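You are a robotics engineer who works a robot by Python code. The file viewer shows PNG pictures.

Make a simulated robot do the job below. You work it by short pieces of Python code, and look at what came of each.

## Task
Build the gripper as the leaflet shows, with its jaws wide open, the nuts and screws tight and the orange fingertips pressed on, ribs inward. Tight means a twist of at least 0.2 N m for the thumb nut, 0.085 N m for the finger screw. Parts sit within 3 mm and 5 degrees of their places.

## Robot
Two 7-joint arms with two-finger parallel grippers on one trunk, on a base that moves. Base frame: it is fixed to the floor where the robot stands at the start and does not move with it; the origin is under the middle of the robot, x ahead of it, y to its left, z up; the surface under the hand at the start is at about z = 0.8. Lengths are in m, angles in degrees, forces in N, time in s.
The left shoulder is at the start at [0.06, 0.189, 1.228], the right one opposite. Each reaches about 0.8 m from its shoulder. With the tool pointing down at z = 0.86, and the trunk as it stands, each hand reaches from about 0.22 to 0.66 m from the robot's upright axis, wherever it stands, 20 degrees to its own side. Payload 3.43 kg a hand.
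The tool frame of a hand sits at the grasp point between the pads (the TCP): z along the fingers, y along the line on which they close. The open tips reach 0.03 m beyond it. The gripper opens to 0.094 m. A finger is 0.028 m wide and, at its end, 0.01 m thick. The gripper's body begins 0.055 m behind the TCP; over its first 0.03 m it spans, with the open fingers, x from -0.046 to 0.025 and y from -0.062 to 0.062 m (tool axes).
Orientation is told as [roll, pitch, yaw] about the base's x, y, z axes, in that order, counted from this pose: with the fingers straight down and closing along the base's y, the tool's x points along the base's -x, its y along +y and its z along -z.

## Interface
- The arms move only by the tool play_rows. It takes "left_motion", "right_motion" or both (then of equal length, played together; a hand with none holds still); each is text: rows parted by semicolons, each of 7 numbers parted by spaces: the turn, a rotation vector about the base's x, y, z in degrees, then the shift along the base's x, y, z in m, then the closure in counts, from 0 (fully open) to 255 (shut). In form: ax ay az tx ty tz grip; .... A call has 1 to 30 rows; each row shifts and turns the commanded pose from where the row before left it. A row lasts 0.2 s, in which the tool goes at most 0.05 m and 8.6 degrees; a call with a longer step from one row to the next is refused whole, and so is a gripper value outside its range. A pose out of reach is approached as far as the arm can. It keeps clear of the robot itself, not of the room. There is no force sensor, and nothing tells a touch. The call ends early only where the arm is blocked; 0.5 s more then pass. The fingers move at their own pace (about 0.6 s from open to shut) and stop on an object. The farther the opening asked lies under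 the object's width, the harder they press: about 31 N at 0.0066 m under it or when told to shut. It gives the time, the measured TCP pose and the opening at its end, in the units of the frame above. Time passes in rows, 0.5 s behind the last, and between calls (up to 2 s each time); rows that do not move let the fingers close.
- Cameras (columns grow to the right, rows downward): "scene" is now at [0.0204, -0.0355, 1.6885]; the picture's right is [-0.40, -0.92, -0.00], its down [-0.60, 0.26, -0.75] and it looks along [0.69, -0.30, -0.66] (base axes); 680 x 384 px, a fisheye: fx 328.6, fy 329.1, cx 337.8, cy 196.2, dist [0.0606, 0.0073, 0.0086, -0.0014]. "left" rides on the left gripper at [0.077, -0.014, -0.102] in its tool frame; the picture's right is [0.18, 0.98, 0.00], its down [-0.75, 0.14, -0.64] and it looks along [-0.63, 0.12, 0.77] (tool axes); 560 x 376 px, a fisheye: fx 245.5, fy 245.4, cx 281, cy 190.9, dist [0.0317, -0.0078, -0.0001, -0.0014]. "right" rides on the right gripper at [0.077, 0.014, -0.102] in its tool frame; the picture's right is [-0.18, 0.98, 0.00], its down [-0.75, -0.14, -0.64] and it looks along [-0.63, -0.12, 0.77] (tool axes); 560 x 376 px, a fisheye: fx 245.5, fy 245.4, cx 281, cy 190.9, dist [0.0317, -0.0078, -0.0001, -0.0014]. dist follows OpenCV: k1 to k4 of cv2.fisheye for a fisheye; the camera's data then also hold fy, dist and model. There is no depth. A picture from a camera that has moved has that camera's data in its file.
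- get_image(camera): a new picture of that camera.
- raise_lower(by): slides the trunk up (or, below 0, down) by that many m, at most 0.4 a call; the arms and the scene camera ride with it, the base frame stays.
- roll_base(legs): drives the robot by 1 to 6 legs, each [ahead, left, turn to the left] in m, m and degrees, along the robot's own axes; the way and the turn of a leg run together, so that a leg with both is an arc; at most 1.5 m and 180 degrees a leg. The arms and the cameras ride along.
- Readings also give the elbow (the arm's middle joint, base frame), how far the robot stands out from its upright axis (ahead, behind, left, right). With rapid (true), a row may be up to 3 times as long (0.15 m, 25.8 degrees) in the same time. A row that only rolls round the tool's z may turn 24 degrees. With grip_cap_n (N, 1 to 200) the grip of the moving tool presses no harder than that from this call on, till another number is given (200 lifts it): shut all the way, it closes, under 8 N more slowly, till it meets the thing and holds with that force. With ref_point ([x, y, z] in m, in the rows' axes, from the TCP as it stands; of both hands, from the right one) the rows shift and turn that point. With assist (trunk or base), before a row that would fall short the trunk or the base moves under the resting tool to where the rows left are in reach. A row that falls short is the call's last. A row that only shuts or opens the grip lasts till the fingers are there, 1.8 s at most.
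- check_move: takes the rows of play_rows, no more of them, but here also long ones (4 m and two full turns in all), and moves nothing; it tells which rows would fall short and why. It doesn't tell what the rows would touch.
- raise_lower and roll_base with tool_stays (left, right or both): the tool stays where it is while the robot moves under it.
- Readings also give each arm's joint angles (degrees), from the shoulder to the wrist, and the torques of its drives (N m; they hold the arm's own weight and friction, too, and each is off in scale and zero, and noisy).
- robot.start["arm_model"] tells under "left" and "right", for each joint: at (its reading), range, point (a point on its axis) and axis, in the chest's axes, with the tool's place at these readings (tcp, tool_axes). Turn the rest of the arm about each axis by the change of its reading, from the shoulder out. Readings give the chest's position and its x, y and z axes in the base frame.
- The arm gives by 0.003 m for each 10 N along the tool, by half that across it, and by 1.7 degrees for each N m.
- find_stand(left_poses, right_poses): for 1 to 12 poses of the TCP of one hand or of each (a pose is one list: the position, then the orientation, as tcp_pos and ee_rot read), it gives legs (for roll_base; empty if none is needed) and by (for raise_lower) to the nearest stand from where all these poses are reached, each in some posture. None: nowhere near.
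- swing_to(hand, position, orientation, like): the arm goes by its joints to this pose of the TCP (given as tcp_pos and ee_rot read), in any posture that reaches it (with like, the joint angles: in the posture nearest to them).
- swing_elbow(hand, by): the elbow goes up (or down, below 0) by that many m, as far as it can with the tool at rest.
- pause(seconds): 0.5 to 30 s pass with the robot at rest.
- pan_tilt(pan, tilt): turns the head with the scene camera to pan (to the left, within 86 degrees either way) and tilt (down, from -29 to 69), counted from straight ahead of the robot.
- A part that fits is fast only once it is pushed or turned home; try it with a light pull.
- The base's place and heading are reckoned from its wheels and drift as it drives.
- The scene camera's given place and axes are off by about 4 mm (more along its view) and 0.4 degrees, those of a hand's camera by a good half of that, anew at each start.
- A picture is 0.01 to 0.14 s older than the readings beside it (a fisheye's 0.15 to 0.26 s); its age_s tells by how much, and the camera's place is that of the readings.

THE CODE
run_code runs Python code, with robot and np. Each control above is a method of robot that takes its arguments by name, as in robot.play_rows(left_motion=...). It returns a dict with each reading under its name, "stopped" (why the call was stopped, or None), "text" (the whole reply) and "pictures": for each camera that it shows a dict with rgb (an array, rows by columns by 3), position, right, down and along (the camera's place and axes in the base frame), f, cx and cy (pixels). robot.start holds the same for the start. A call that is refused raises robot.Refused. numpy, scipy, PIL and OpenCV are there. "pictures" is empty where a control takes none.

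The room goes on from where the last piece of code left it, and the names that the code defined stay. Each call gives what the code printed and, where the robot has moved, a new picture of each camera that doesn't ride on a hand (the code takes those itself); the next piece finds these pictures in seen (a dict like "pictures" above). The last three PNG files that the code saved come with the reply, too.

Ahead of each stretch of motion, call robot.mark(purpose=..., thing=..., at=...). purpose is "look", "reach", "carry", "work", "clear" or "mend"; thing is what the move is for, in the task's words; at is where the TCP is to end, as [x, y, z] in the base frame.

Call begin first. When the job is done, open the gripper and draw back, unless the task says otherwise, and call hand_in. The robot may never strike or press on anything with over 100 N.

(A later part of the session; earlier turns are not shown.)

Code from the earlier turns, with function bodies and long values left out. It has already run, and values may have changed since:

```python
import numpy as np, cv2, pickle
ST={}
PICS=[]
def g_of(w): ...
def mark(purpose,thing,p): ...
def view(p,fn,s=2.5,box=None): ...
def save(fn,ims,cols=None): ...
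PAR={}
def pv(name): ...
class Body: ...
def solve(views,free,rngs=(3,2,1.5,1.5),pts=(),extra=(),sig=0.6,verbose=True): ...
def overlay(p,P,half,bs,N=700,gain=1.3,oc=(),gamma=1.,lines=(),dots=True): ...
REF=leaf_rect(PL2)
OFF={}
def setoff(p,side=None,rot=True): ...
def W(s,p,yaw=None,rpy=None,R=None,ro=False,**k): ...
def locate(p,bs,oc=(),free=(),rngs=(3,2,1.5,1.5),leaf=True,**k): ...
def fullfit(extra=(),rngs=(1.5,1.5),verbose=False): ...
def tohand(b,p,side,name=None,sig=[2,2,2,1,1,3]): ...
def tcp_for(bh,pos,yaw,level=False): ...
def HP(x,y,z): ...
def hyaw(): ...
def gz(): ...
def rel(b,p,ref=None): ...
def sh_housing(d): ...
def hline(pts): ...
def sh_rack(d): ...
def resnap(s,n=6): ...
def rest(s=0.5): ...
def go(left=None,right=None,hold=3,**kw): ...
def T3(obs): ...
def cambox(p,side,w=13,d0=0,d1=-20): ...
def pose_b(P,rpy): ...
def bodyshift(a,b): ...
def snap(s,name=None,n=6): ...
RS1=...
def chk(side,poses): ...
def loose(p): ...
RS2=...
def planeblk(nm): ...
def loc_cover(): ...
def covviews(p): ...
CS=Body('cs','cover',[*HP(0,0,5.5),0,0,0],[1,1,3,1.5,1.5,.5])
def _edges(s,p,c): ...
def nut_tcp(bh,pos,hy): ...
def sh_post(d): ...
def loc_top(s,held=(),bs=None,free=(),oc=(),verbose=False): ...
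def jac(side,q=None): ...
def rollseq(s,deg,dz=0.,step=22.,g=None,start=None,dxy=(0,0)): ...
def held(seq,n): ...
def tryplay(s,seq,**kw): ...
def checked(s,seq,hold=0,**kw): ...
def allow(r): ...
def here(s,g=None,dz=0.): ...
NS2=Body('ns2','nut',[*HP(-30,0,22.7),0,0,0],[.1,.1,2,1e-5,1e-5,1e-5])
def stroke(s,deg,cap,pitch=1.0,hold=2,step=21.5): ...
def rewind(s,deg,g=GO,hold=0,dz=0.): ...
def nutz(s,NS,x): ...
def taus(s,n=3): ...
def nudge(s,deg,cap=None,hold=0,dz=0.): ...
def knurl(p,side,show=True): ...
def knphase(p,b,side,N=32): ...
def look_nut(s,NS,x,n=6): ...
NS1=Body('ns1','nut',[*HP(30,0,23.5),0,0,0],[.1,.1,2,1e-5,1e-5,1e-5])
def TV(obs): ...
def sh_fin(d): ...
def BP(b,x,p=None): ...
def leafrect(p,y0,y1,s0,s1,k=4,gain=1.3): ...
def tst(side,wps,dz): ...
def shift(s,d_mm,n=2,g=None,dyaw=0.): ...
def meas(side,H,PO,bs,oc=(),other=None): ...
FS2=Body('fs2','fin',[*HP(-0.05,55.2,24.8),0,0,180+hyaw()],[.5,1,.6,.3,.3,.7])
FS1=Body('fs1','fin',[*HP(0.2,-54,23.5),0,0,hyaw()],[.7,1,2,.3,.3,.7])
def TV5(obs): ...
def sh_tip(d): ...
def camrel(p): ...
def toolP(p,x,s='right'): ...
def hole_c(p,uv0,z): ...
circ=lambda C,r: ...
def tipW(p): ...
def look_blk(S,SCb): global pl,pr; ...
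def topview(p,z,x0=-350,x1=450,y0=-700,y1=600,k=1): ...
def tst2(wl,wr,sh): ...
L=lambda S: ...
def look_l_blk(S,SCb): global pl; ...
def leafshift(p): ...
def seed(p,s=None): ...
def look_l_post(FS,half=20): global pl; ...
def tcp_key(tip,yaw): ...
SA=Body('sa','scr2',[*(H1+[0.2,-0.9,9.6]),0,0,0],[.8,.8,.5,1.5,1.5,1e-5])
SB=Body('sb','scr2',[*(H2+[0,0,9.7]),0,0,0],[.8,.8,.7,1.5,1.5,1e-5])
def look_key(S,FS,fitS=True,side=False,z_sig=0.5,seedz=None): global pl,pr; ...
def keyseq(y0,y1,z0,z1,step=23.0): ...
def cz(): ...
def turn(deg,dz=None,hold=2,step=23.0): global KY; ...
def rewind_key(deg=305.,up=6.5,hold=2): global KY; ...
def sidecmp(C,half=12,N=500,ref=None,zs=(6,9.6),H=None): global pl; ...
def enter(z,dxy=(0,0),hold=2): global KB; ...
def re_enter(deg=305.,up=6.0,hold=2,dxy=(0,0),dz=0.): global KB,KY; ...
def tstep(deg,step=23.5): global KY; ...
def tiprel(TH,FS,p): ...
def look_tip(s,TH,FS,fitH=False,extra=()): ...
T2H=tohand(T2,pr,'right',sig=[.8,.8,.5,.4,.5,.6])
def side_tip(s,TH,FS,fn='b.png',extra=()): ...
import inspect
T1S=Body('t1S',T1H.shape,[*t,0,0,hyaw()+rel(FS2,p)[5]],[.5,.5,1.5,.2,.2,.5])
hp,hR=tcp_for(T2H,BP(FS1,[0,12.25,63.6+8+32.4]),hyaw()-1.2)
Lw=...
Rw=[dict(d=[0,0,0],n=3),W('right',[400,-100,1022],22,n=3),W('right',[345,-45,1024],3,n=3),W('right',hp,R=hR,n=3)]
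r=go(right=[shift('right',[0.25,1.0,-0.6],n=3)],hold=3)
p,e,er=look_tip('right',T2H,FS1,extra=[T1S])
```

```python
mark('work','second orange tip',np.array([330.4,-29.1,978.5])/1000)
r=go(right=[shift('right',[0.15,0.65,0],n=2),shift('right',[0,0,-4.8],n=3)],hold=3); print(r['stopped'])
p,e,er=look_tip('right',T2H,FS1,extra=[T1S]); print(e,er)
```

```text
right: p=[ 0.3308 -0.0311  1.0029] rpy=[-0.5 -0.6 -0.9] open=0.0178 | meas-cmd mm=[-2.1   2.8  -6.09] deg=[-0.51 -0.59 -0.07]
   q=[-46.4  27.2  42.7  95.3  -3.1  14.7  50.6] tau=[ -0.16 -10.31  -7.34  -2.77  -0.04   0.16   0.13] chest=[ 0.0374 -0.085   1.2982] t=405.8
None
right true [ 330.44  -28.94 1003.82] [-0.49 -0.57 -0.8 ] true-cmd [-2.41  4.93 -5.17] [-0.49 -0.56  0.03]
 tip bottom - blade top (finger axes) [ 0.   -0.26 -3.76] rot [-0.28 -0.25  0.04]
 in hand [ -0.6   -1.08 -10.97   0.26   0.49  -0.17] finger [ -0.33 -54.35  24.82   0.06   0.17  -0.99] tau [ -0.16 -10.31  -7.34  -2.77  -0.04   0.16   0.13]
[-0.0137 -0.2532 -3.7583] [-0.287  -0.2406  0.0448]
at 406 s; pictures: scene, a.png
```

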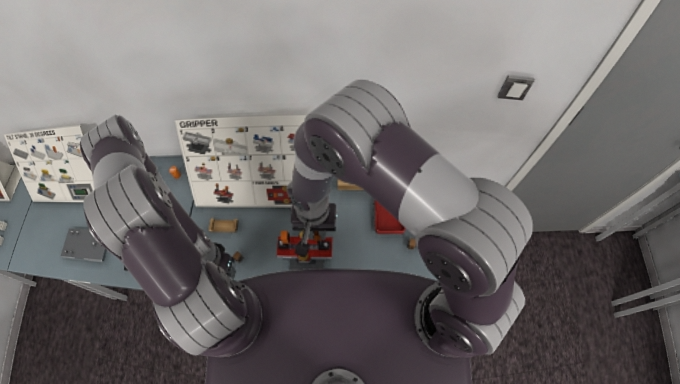

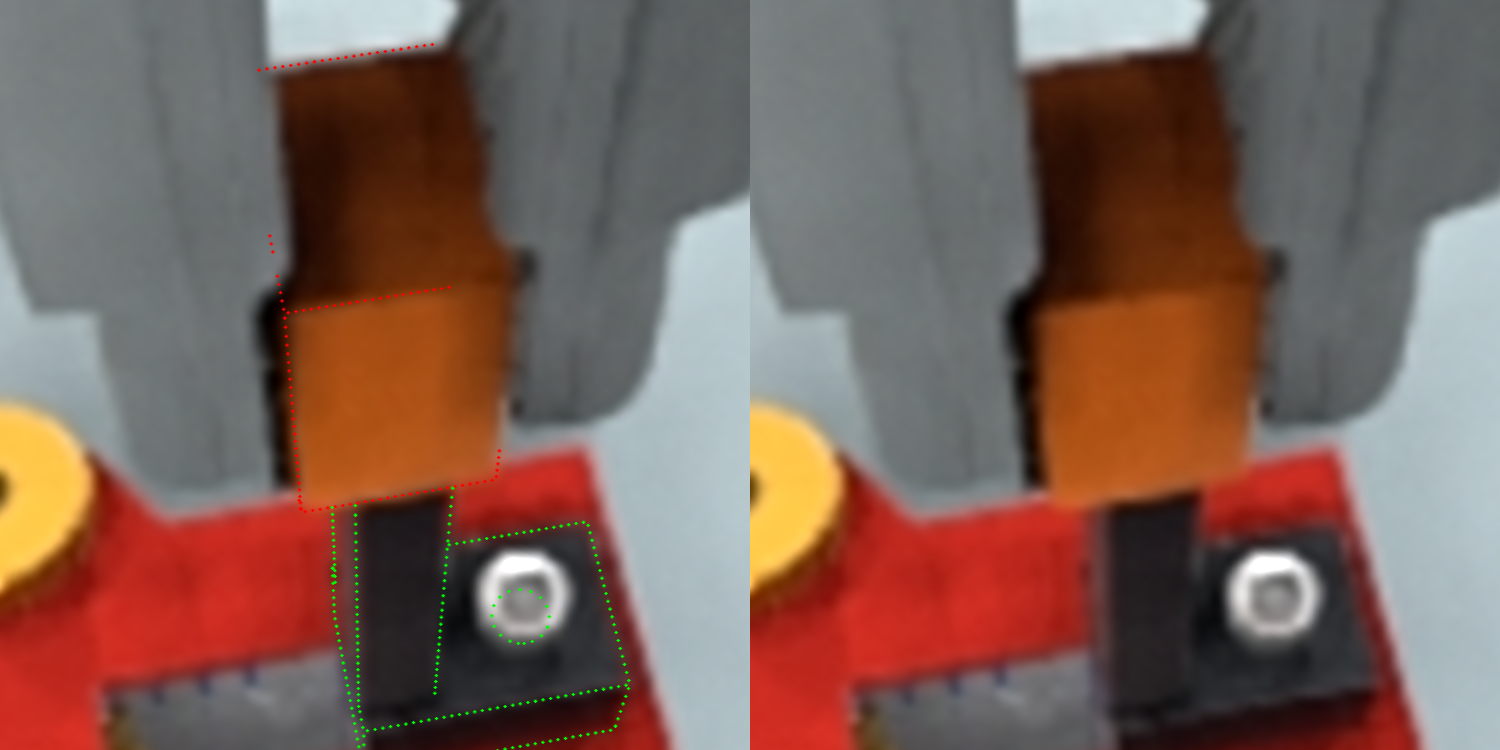

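```python
r=go(right=[shift('right',[0,-0.3,-24],n=8)],hold=3); print(r['stopped'])
p,e,er=look_tip('right',T2H,FS1,extra=[T1S]); print(e,er, rel(FS2,p))
```

```text
right: p=[ 0.3306 -0.0307  0.9815] rpy=[-0.5 -0.6 -0.9] open=0.0178 | meas-cmd mm=[-2.28  3.51 -3.49] deg=[-0.51 -0.59 -0.07]
   q=[-46.4  30.9  43.7  92.8  -3.7  12.5  51.3] tau=[-0.35 -8.75 -5.73 -2.23  0.04 -0.15  0.1 ] chest=[ 0.0372 -0.0852  1.2983] t=408.1
None
right true [330.26 -28.83 982.05] [-0.49 -0.59 -0.77] true-cmd [-2.6   5.34 -2.94] [-0.5  -0.58  0.06]
 tip bottom - blade top (finger axes) [ -0.27  -0.33 -25.52] rot [-0.3  -0.3  -0.01]
 in hand [ -0.62  -1.08 -10.95   0.29   0.44  -0.17] finger [ -0.11 -54.16  24.82   0.1    0.15  -0.89] tau [-0.35 -8.75 -5.73 -2.23  0.04 -0.15  0.1 ]
[ -0.3443  -0.2772 -25.5197] [-0.2999 -0.2948 -0.0128] [   1.0354   55.3741   24.833    -0.0222    0.0131 -179.5643]
at 408 s; pictures: scene, a.png
```

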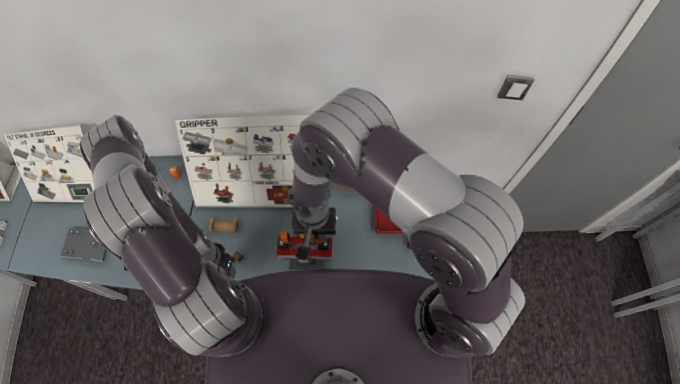

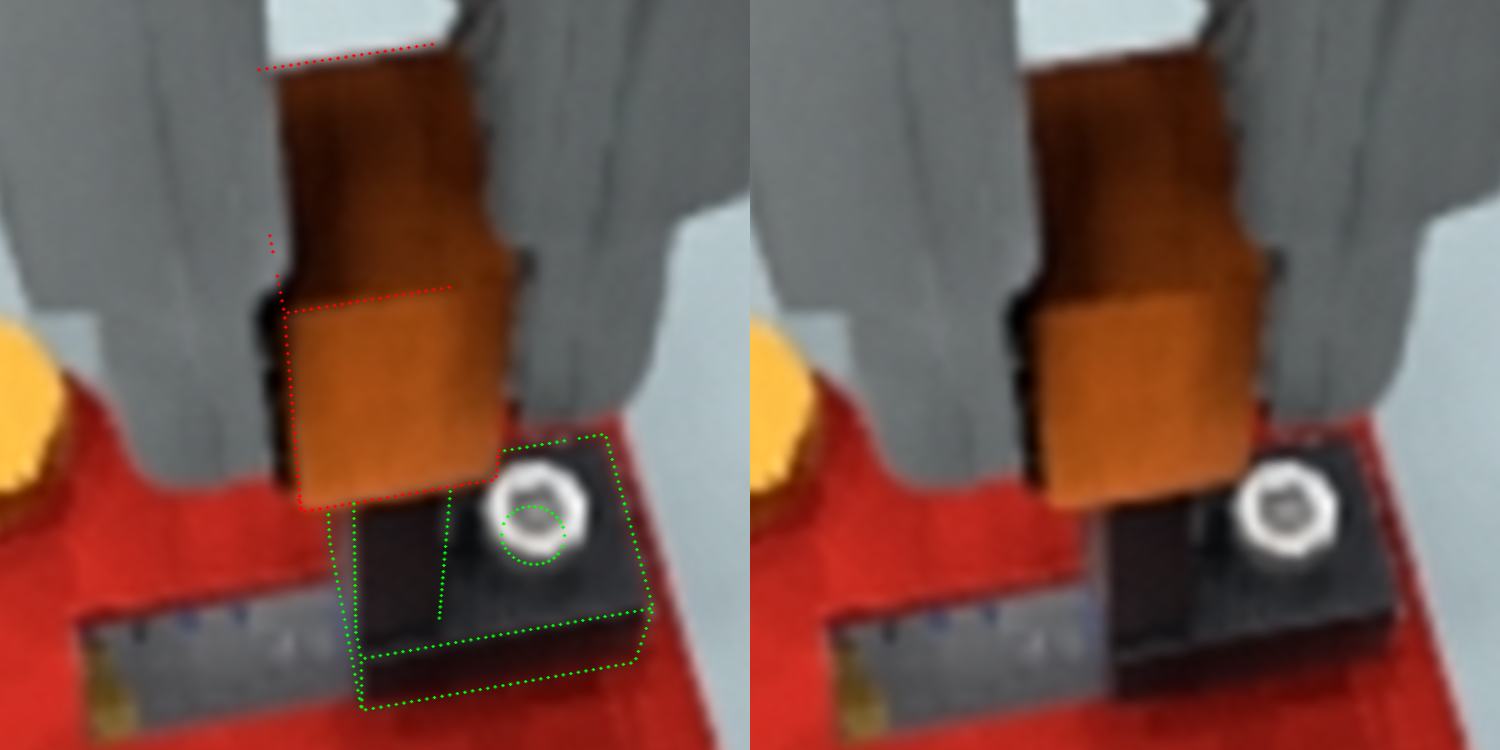

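```python
def fit_fingers(p,oc,tag=''):
    out=[]
    for F in (FS1,FS2):
        m='B'+F.name; keep=pv(m).copy(); km=PAR[m]['m'].copy(); ks=PAR[m]['s'].copy()
        PAR[m]['m'][:]=keep; PAR[m]['s'][:]=[.5,1.5,.05,.15,.15,.3]
        solve([(p,[F],oc)],[m],rngs=(2,1.5,1.2),verbose=False); out.append(rel(F,p))
        print(tag,F.name,np.round(rel(F,p),2))
    return out
fit_fingers(p,[T1S,T2H,SA,SB,NS1,NS2])
save('a.png',[overlay(p,HP(0,0,25),85,[FS1,FS2,CS,T1S],1400,gain=1.5)])
```

```text
fs1 [ -0.07 -54.15  24.82   0.15   0.13  -0.81]
 fs2 [   1.08   55.07   24.83   -0.03   -0.03 -179.64]
at 408 s; pictures: a.png
```

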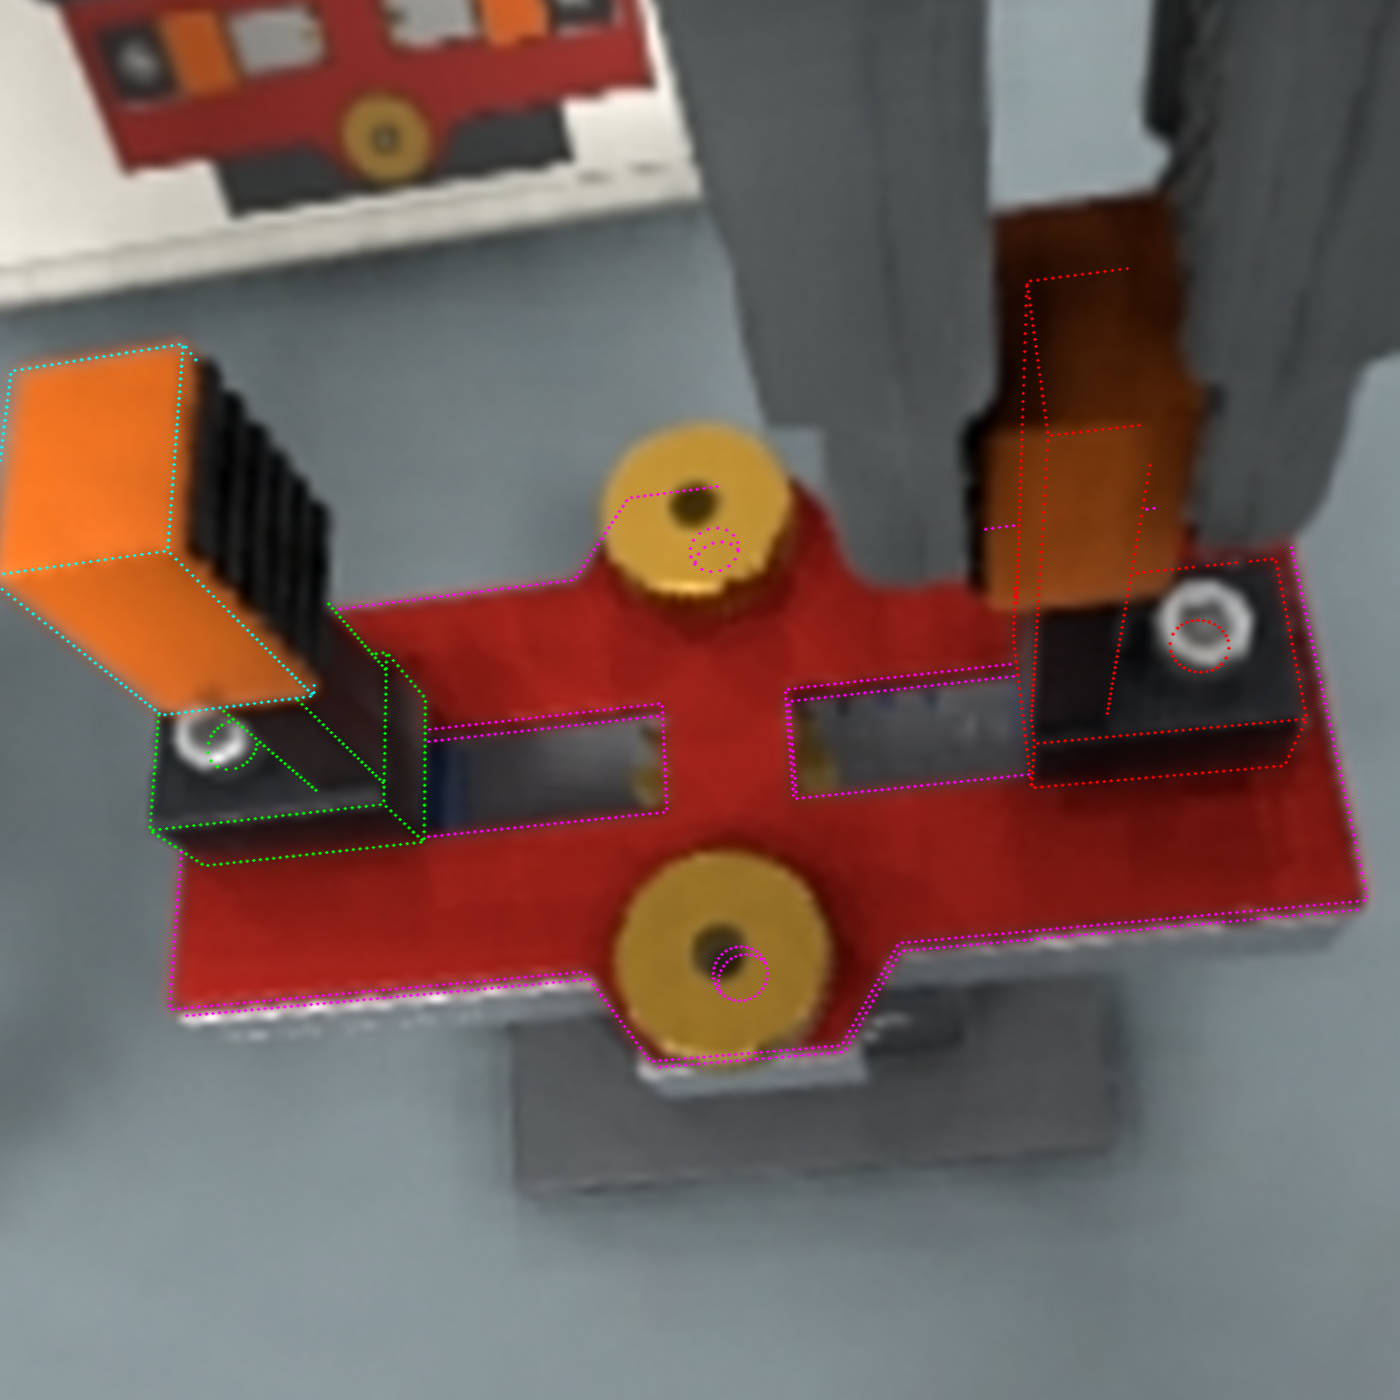

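```python
r=go(right=[shift('right',[-0.1,-1.2,-4.5],n=3),shift('right',[0,0,-5.5],n=3)],hold=3); print(r['stopped'])
p,e,er=look_tip('right',T2H,FS1,extra=[T1S]); print(e,er)
fit_fingers(p,[T1S,T2H,SA,SB,NS1,NS2])
```

```text
right: p=[ 0.3326 -0.0308  0.9775] rpy=[-0.3 -0.7 -0.9] open=0.0178 | meas-cmd mm=[-0.11  4.57  2.51] deg=[-0.31 -0.7  -0.07]
   q=[-46.1  31.6  43.9  92.4  -3.3  11.9  50.6] tau=[ 0.44 -4.1  -1.94 -0.62 -0.03 -0.04  0.09] chest=[ 0.0365 -0.0849  1.2973] t=410.0
None
right true [330.41 -28.95 978.4 ] [-0.3  -0.67 -0.75] true-cmd [-2.35  6.43  3.4 ] [-0.31 -0.67  0.09]
 tip bottom - blade top (finger axes) [ -0.13  -0.28 -29.17] rot [-0.15 -0.35 -0.17]
 in hand [ -0.62  -1.08 -10.92   0.33   0.45  -0.16] finger [  0.03 -54.12  24.82   0.17   0.12  -0.7 ] tau [ 0.44 -4.1  -1.94 -0.62 -0.03 -0.04  0.09]
[ -0.1991  -0.1889 -29.1662] [-0.1525 -0.3504 -0.172 ]
 fs1 [  0.05 -54.11  24.82   0.21   0.11  -0.61]
 fs2 [   1.08   55.02   24.83   -0.04   -0.07 -179.64]
at 410 s; pictures: scene, a.png
```

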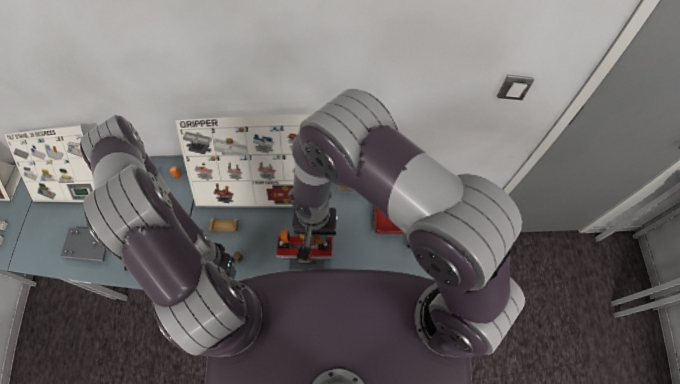

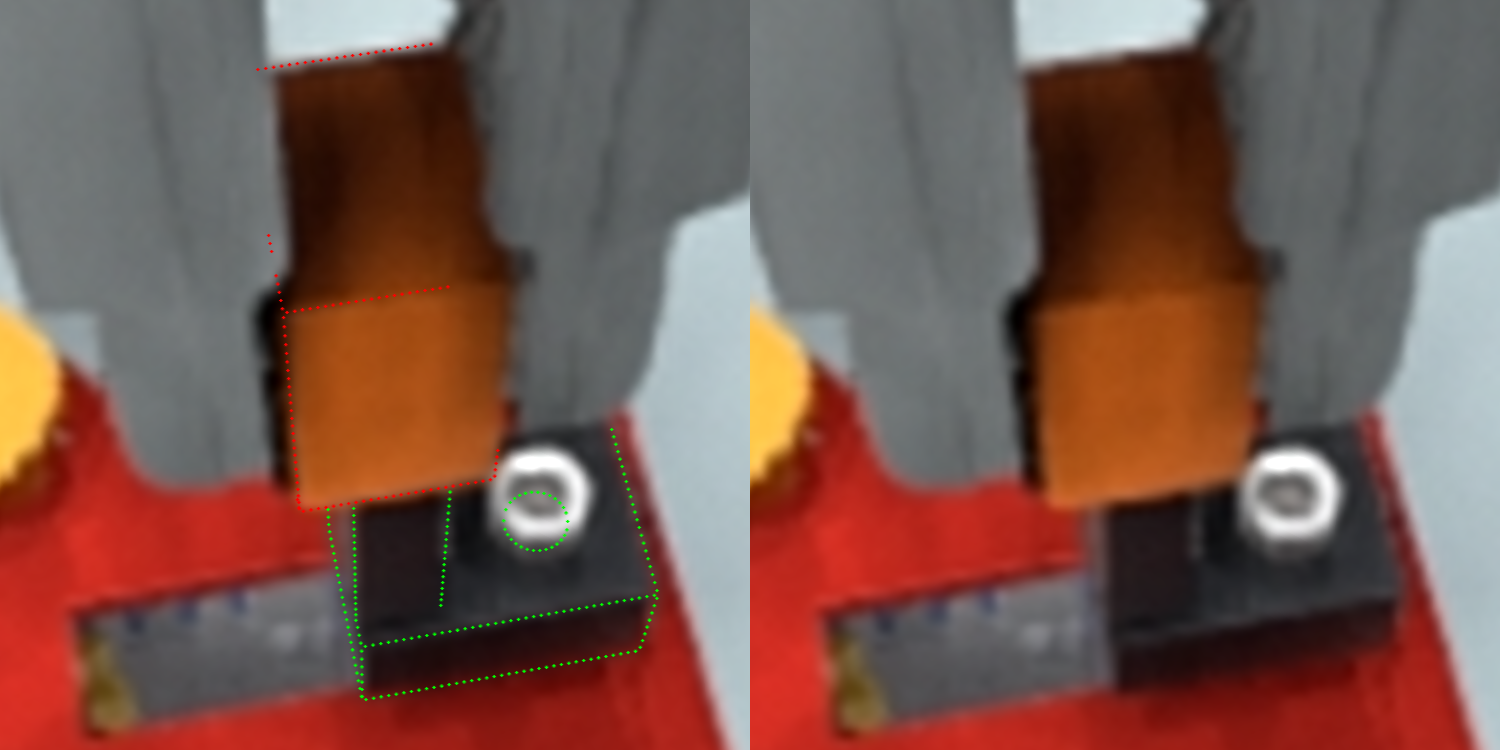

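```python
r=go(right=[shift('right',[0,0,7.5],n=3)],hold=2); print(r['stopped'])
p,e,er=look_tip('right',T2H,FS1,extra=[T1S]); print(e,er)
fit_fingers(p,[T1S,T2H,SA,SB,NS1,NS2])
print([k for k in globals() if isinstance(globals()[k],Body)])
```

```text
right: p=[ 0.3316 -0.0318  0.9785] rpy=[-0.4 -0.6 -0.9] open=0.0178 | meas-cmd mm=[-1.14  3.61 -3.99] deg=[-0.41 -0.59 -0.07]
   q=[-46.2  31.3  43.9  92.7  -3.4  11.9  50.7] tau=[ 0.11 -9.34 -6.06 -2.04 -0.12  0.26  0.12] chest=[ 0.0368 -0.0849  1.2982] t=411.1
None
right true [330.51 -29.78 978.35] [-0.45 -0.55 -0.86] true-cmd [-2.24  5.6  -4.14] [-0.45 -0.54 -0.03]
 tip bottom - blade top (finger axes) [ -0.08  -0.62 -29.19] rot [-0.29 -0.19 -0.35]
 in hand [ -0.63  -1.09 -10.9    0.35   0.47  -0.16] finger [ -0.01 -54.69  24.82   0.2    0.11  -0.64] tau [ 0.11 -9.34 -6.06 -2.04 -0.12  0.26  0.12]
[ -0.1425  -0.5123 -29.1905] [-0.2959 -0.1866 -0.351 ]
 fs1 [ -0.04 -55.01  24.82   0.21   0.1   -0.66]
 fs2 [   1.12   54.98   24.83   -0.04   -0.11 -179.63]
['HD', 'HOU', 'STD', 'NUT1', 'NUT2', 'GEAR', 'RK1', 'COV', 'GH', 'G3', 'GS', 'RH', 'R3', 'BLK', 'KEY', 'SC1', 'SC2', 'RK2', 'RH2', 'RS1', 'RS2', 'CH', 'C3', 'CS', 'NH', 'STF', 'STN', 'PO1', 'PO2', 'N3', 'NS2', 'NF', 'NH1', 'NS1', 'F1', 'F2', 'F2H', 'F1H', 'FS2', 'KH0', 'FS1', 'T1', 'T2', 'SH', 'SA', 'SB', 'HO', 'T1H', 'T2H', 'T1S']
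at 411 s; pictures: scene, a.png
```

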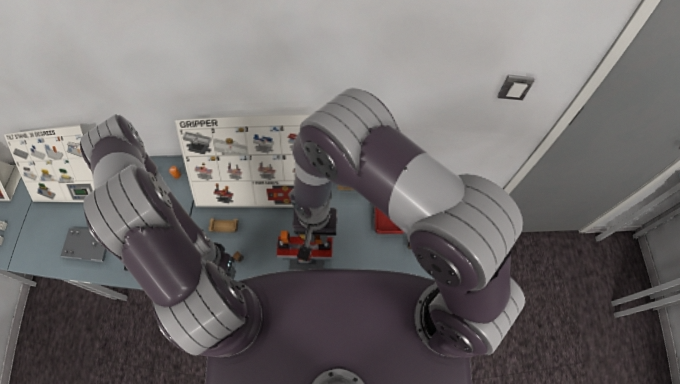

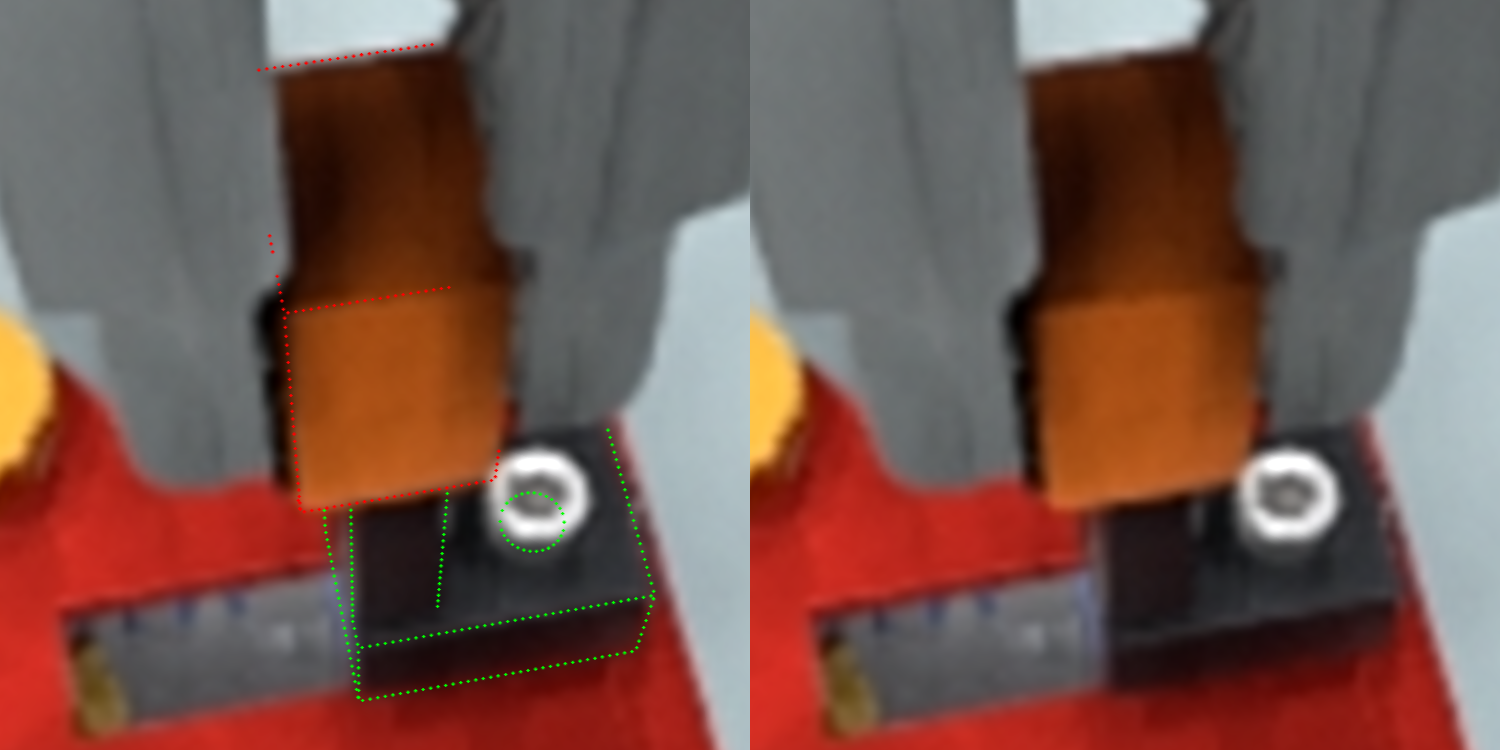

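```python
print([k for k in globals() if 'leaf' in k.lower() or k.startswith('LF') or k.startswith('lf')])
print([(q['id'],q['cam'],q['t']) for q in PICS if 't' in q][-40:])
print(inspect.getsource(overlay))
print(np.round(rel(RS1,p),2),np.round(rel(RS2,p),2))
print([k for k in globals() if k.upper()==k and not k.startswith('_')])
```

```text
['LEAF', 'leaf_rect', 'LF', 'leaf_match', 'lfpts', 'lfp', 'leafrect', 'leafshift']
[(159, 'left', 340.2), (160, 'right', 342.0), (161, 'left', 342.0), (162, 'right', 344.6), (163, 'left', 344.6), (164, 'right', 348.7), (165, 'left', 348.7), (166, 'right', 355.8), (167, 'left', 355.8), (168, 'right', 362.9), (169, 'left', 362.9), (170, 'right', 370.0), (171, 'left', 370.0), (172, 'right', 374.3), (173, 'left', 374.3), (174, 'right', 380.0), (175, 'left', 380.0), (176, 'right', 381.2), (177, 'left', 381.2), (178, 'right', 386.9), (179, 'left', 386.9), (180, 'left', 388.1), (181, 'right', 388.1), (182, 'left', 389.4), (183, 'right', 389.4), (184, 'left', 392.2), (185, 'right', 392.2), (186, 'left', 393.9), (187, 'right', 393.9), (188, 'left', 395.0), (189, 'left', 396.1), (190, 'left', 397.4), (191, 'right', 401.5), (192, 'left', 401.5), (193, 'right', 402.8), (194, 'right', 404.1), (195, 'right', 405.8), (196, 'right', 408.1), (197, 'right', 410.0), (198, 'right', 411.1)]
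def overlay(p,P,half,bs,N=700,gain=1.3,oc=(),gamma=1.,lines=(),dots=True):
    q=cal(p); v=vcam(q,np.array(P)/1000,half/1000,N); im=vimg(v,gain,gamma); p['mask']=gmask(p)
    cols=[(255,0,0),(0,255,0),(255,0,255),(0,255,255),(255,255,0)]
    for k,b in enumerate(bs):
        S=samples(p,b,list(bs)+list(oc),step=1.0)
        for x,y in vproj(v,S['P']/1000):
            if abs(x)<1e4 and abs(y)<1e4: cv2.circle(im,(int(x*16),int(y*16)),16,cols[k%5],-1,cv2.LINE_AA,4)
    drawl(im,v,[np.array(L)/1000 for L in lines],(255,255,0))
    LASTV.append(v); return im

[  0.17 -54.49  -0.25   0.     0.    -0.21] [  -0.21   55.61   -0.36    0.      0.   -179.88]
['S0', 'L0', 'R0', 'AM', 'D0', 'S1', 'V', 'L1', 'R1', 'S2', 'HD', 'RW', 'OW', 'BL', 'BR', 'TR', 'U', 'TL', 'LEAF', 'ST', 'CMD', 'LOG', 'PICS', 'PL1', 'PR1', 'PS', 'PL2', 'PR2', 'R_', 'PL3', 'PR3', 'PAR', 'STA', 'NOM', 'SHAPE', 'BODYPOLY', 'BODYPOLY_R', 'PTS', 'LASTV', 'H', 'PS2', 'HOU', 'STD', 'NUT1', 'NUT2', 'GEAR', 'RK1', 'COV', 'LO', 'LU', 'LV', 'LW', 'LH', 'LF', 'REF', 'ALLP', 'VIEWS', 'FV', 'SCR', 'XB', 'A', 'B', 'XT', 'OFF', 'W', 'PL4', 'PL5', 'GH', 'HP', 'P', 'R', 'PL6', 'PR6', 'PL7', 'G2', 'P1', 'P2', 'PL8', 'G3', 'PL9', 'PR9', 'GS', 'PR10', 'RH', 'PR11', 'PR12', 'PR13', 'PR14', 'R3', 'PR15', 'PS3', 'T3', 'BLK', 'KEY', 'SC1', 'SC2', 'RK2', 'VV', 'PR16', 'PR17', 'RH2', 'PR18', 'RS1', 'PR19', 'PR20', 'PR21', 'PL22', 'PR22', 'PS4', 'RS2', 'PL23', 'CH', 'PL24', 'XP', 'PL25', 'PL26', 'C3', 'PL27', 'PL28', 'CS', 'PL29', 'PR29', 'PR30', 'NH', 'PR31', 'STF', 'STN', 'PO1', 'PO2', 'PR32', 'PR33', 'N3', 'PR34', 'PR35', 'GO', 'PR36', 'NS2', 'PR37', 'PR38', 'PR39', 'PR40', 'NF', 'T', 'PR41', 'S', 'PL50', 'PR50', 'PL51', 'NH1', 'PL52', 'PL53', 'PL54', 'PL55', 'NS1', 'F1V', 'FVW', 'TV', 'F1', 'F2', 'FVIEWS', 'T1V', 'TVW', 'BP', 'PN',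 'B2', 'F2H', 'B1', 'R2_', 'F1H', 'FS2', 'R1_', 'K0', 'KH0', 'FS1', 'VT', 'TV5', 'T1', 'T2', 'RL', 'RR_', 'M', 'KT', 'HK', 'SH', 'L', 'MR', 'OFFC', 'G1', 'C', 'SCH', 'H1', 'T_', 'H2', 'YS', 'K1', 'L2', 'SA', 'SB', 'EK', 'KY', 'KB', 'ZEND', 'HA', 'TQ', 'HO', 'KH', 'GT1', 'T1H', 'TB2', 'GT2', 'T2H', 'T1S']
at 411 s; pictures: none, as the robot has not moved
```

```python
print([ (type(x),getattr(x,'shape',None)) for x in REF])
im=np.clip(REF[0],0,255).astype(np.uint8)
if im.ndim==2: im=np.dstack([im]*3)
im2=leafrect(PICS[198],260,-40,0,120,k=5,gain=1.2)
from PIL import Image
Image.fromarray(cv2.resize(im,None,fx=1.8,fy=1.8,interpolation=cv2.INTER_CUBIC)).save('a.png'); Image.fromarray(im2).save('b.png')
print({k:np.round(pv(k),2) for k in PAR if not (k[0] in 'TBP' or k[:2] in ('Cs',)) and len(pv(k))<=2 and not k[1:2].isdigit()})
```

```text
[(<class 'numpy.ndarray'>, (594, 840, 3)), (<class 'numpy.ndarray'>, (594, 840)), (<class 'numpy.ndarray'>, (594, 840, 2))]
{'Dstud': array([2.95]), 'Dpost': array([0.]), 'Dshaft': array([ 2.58, 75.  ]), 'Dhandle': array([0.]), 'Dhole': array([3.52])}
at 411 s; pictures: a.png, b.png
```

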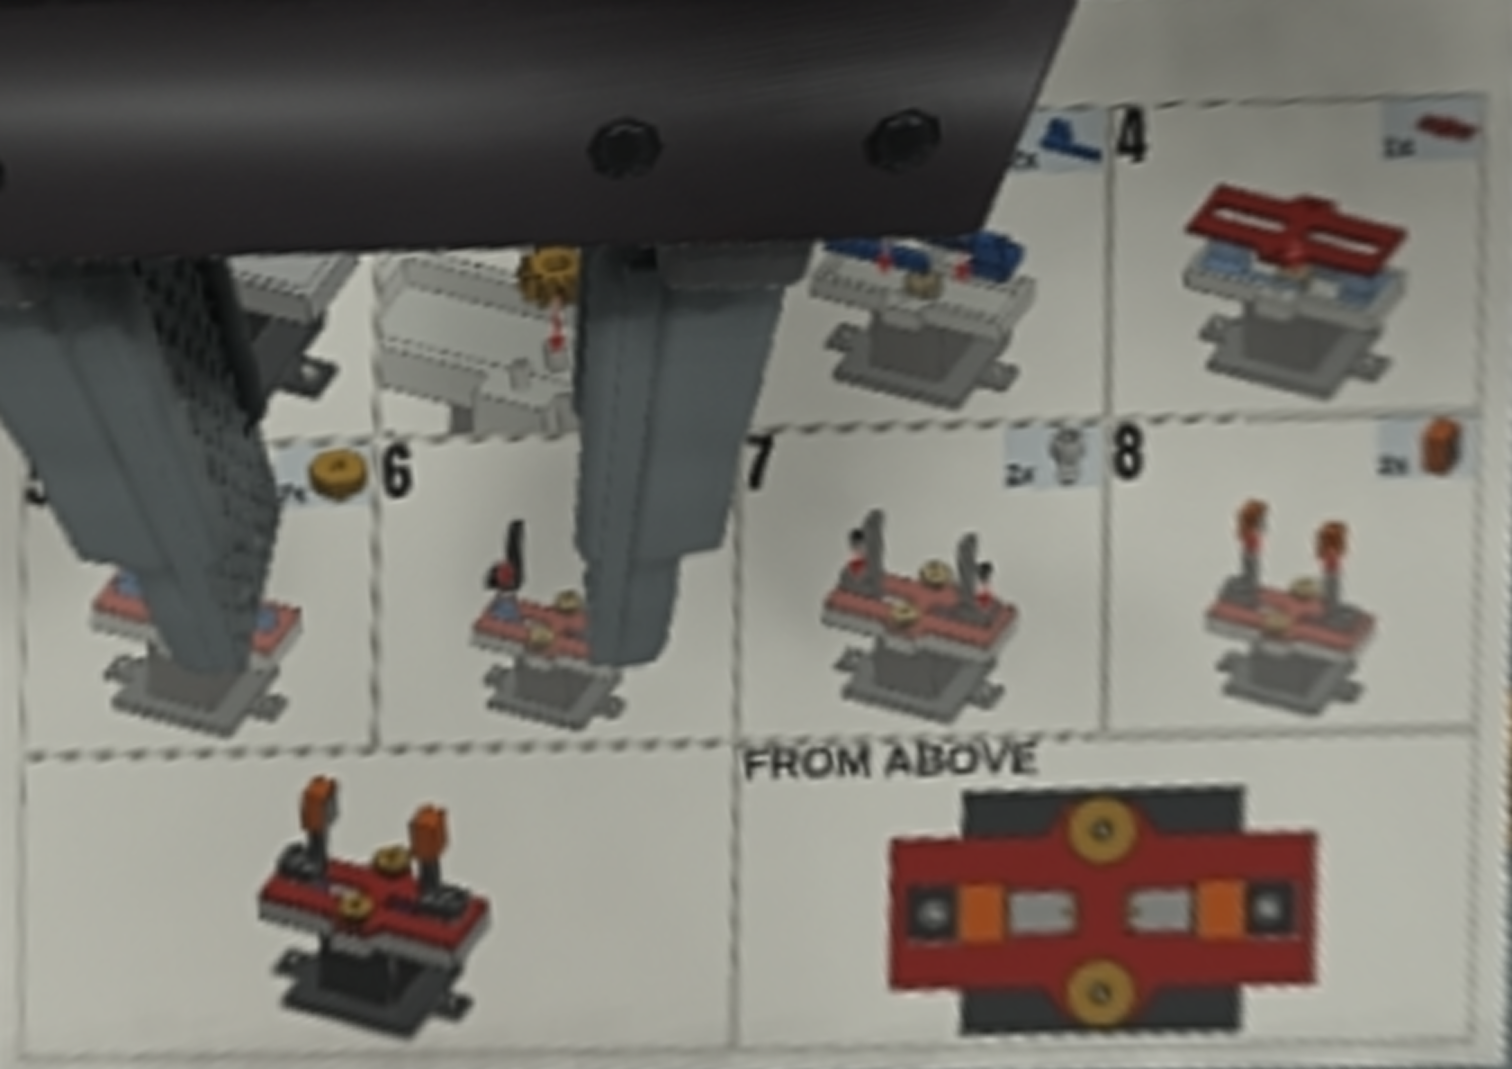

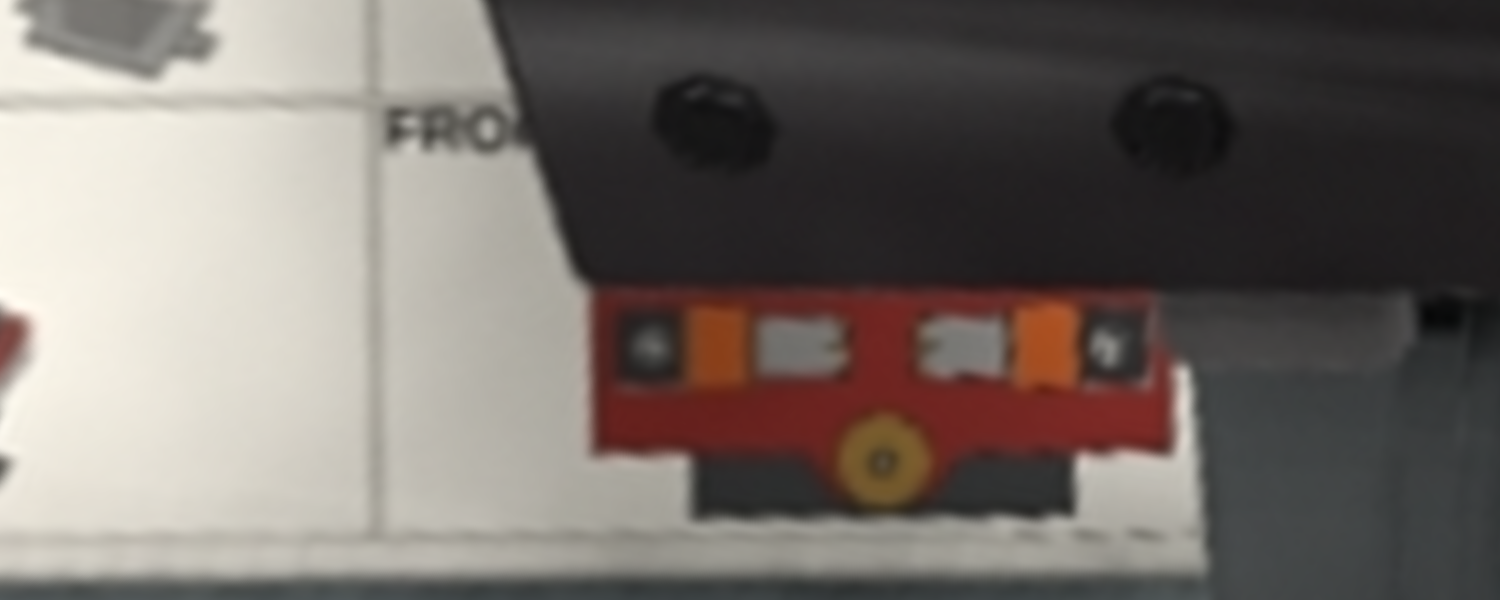

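```python
for k in PAR:
    if k[0]=='D' and any(w in k for w in ('hous','cover','rack','fing','foot','tip')): print(k,np.round(pv(k),2))
print(np.round(rel(SA,p),2),np.round(rel(SB,p),2))
```

```text
Dhousing [27.83 75.9  22.45 70.22 11.6  17.58 39.75 13.92 29.68  2.06 10.42  3.91 -1.27]
Drack [ 7.01 11.74 18.42 -5.06  2.87 22.01  9.36 15.   14.98 66.88 14.42 10.49 64.01  6.29 11.09  0.64  2.19]
Dcover [27.97 76.01 39.99 20.03 11.88 30.    3.44  7.74  8.37 67.76  4.22]
Dtip [10.5  8.3 32.4  9.6  1.3  1.5  1. ]
[ -0.13 -60.18  30.47   0.03   0.46   0.04] [ 0.83 60.66 31.08  0.08 -0.23  0.04]
at 411 s; pictures: none, as the robot has not moved
```

```python
OFF['right']=(np.array([-2.4,5.2,-5.0]),np.eye(3))
Rw=[W('right',[330.4,-29.9,1016],-1,n=2),W('right',[322,-100,1024],8,n=3,g=g_of(0.06)),W('right',[305,-185,1005],20,n=3,g=0)]
Lw=[dict(d=[0,0,0],n=2),dict(d=[-0.005,0.01,0.03],n=6,g=0)]
c=go(left=Lw,right=Rw,check=True); print(c['text'])
if c['text'].count('every row')==2:
    mark('clear','second orange tip',np.array([305,-185,1005])/1000)
    r=go(right=[dict(d=[0,0,0],g=g_of(0.036),n=1)],hold=0); print(r['stopped'],ST['right']['o'])
    if ST['right']['o']>0.03:
        r=go(left=Lw,right=Rw,hold=2); print(r['stopped'])
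pr=snap('right'); pl=snap('left'); view(pr,'a.png'); view(pl,'b.png')
```

```text
every row is in reach
every row is in reach
at 411 s; pictures: scene, a.png, b.png
```

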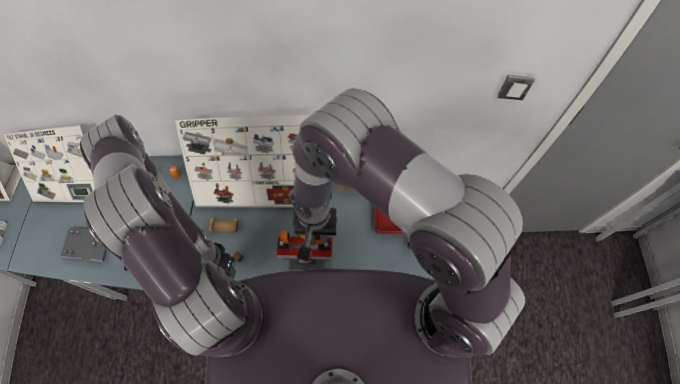

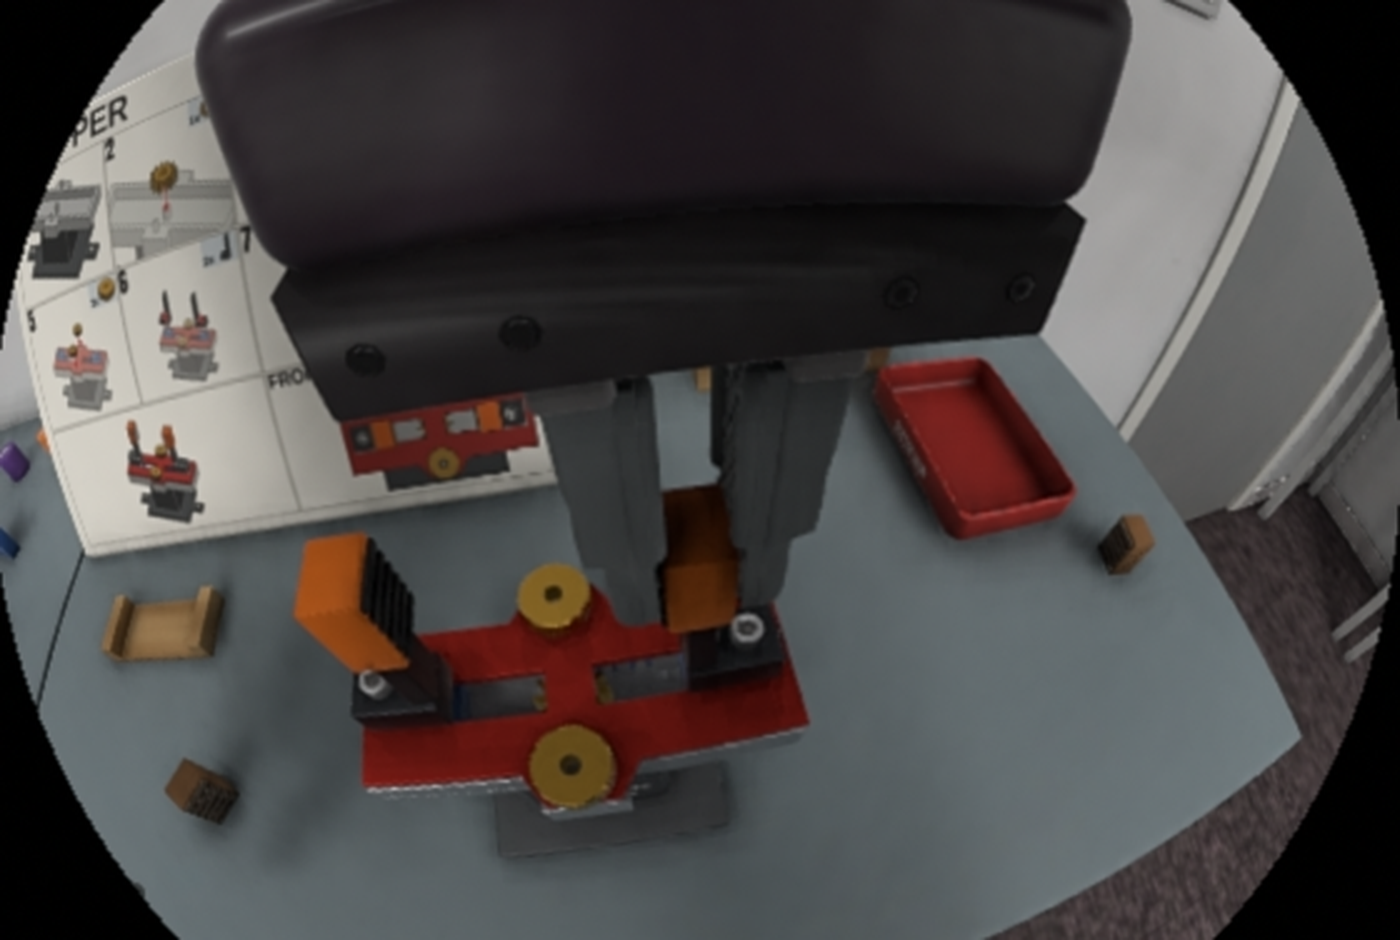

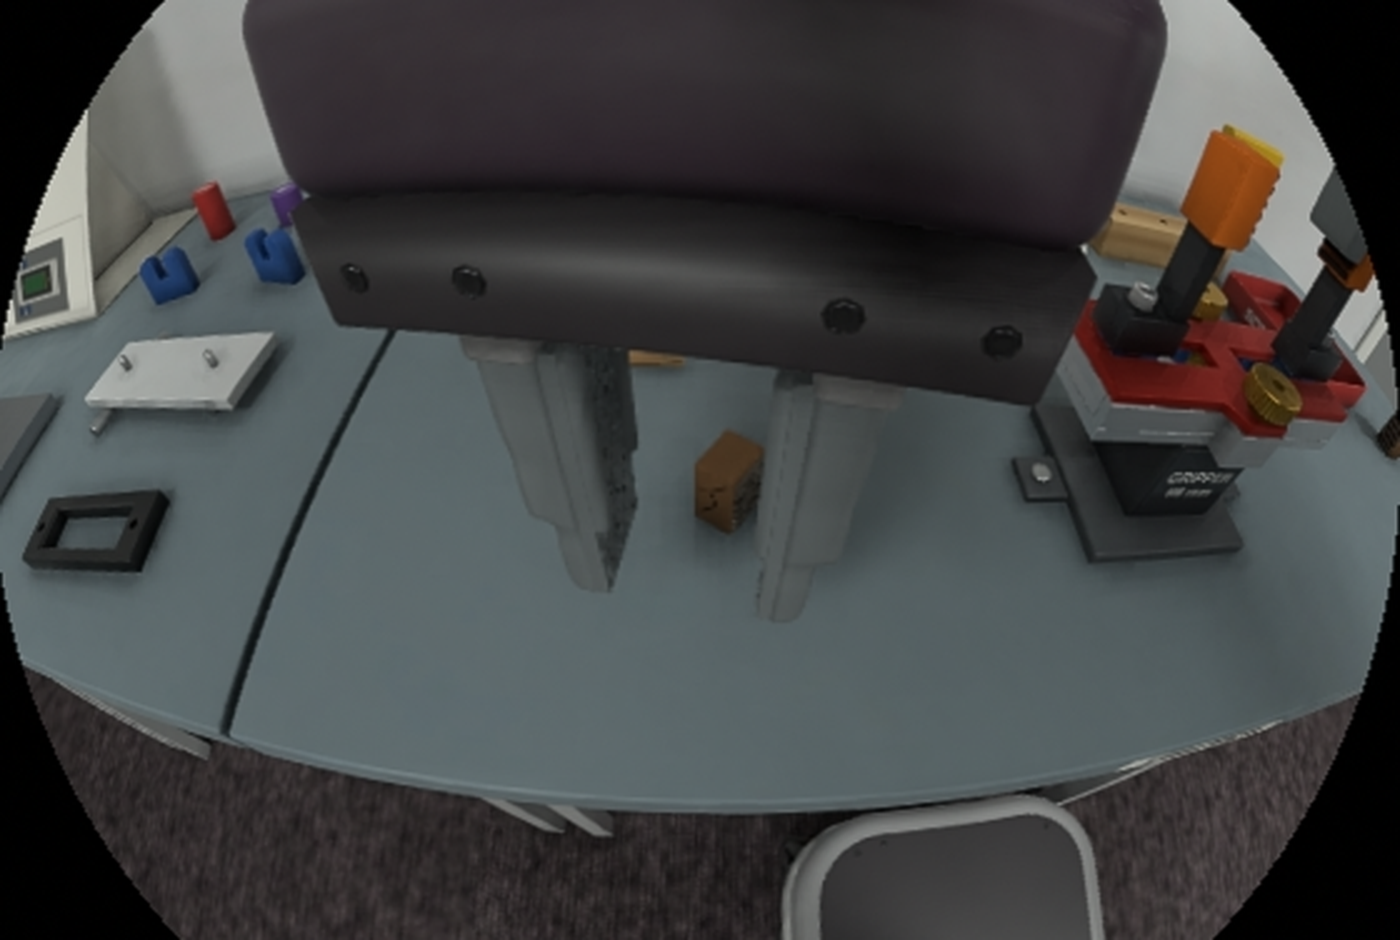

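```python
mark('clear','second orange tip',np.array([305,-185,1005])/1000)
r=go(right=[dict(d=[0,0,0],g=g_of(0.036),n=1)],hold=0); print(r['stopped'],ST['right']['o'])
if ST['right']['o']>0.03:
    r=go(left=Lw,right=Rw,hold=2); print(r['stopped'])
pr=snap('right'); pl=snap('left'); view(pr,'a.png'); view(pl,'b.png')
```

```text
right: p=[ 0.3311 -0.032   0.9758] rpy=[-0.5 -0.5 -0.9] open=0.0360 | meas-cmd mm=[-1.69  3.41 -6.69] deg=[-0.51 -0.49 -0.07]
   q=[-46.1  31.3  44.   92.7  -3.5  11.8  50.7] tau=[ -0.54 -10.3   -7.12  -2.6   -0.05   0.19   0.16] chest=[ 0.037  -0.0852  1.2983] t=411.7
None 0.036
left: p=[0.2469 0.2378 0.9297] rpy=[-0.3  0.1 -9.6] open=0.0936 | meas-cmd mm=[-0.44  0.8  -0.27] deg=[-0.28  0.15  0.4 ]
   q=[ 41.6  44.1  36.9 121.2  -0.1 -22.  -51.5] tau=[-0.44 -9.78 -4.94  1.38  0.07  0.09 -0.03] chest=[ 0.0374 -0.0863  1.2926] t=414.1
right: p=[ 0.306  -0.1872  1.0043] rpy=[-0.4 -0.3 19.7] open=0.0938 | meas-cmd mm=[-1.41  3.02 -5.7 ] deg=[-0.27 -0.42 -0.3 ]
   q=[-22.7   7.3  60.7 110.2 -14.8   1.5  18.1] tau=[-0.46 -6.9  -5.79 -1.58 -0.07  0.18  0.15] chest=[ 0.0374 -0.0863  1.2926] t=414.1
None
at 414 s; pictures: scene, a.png, b.png
```

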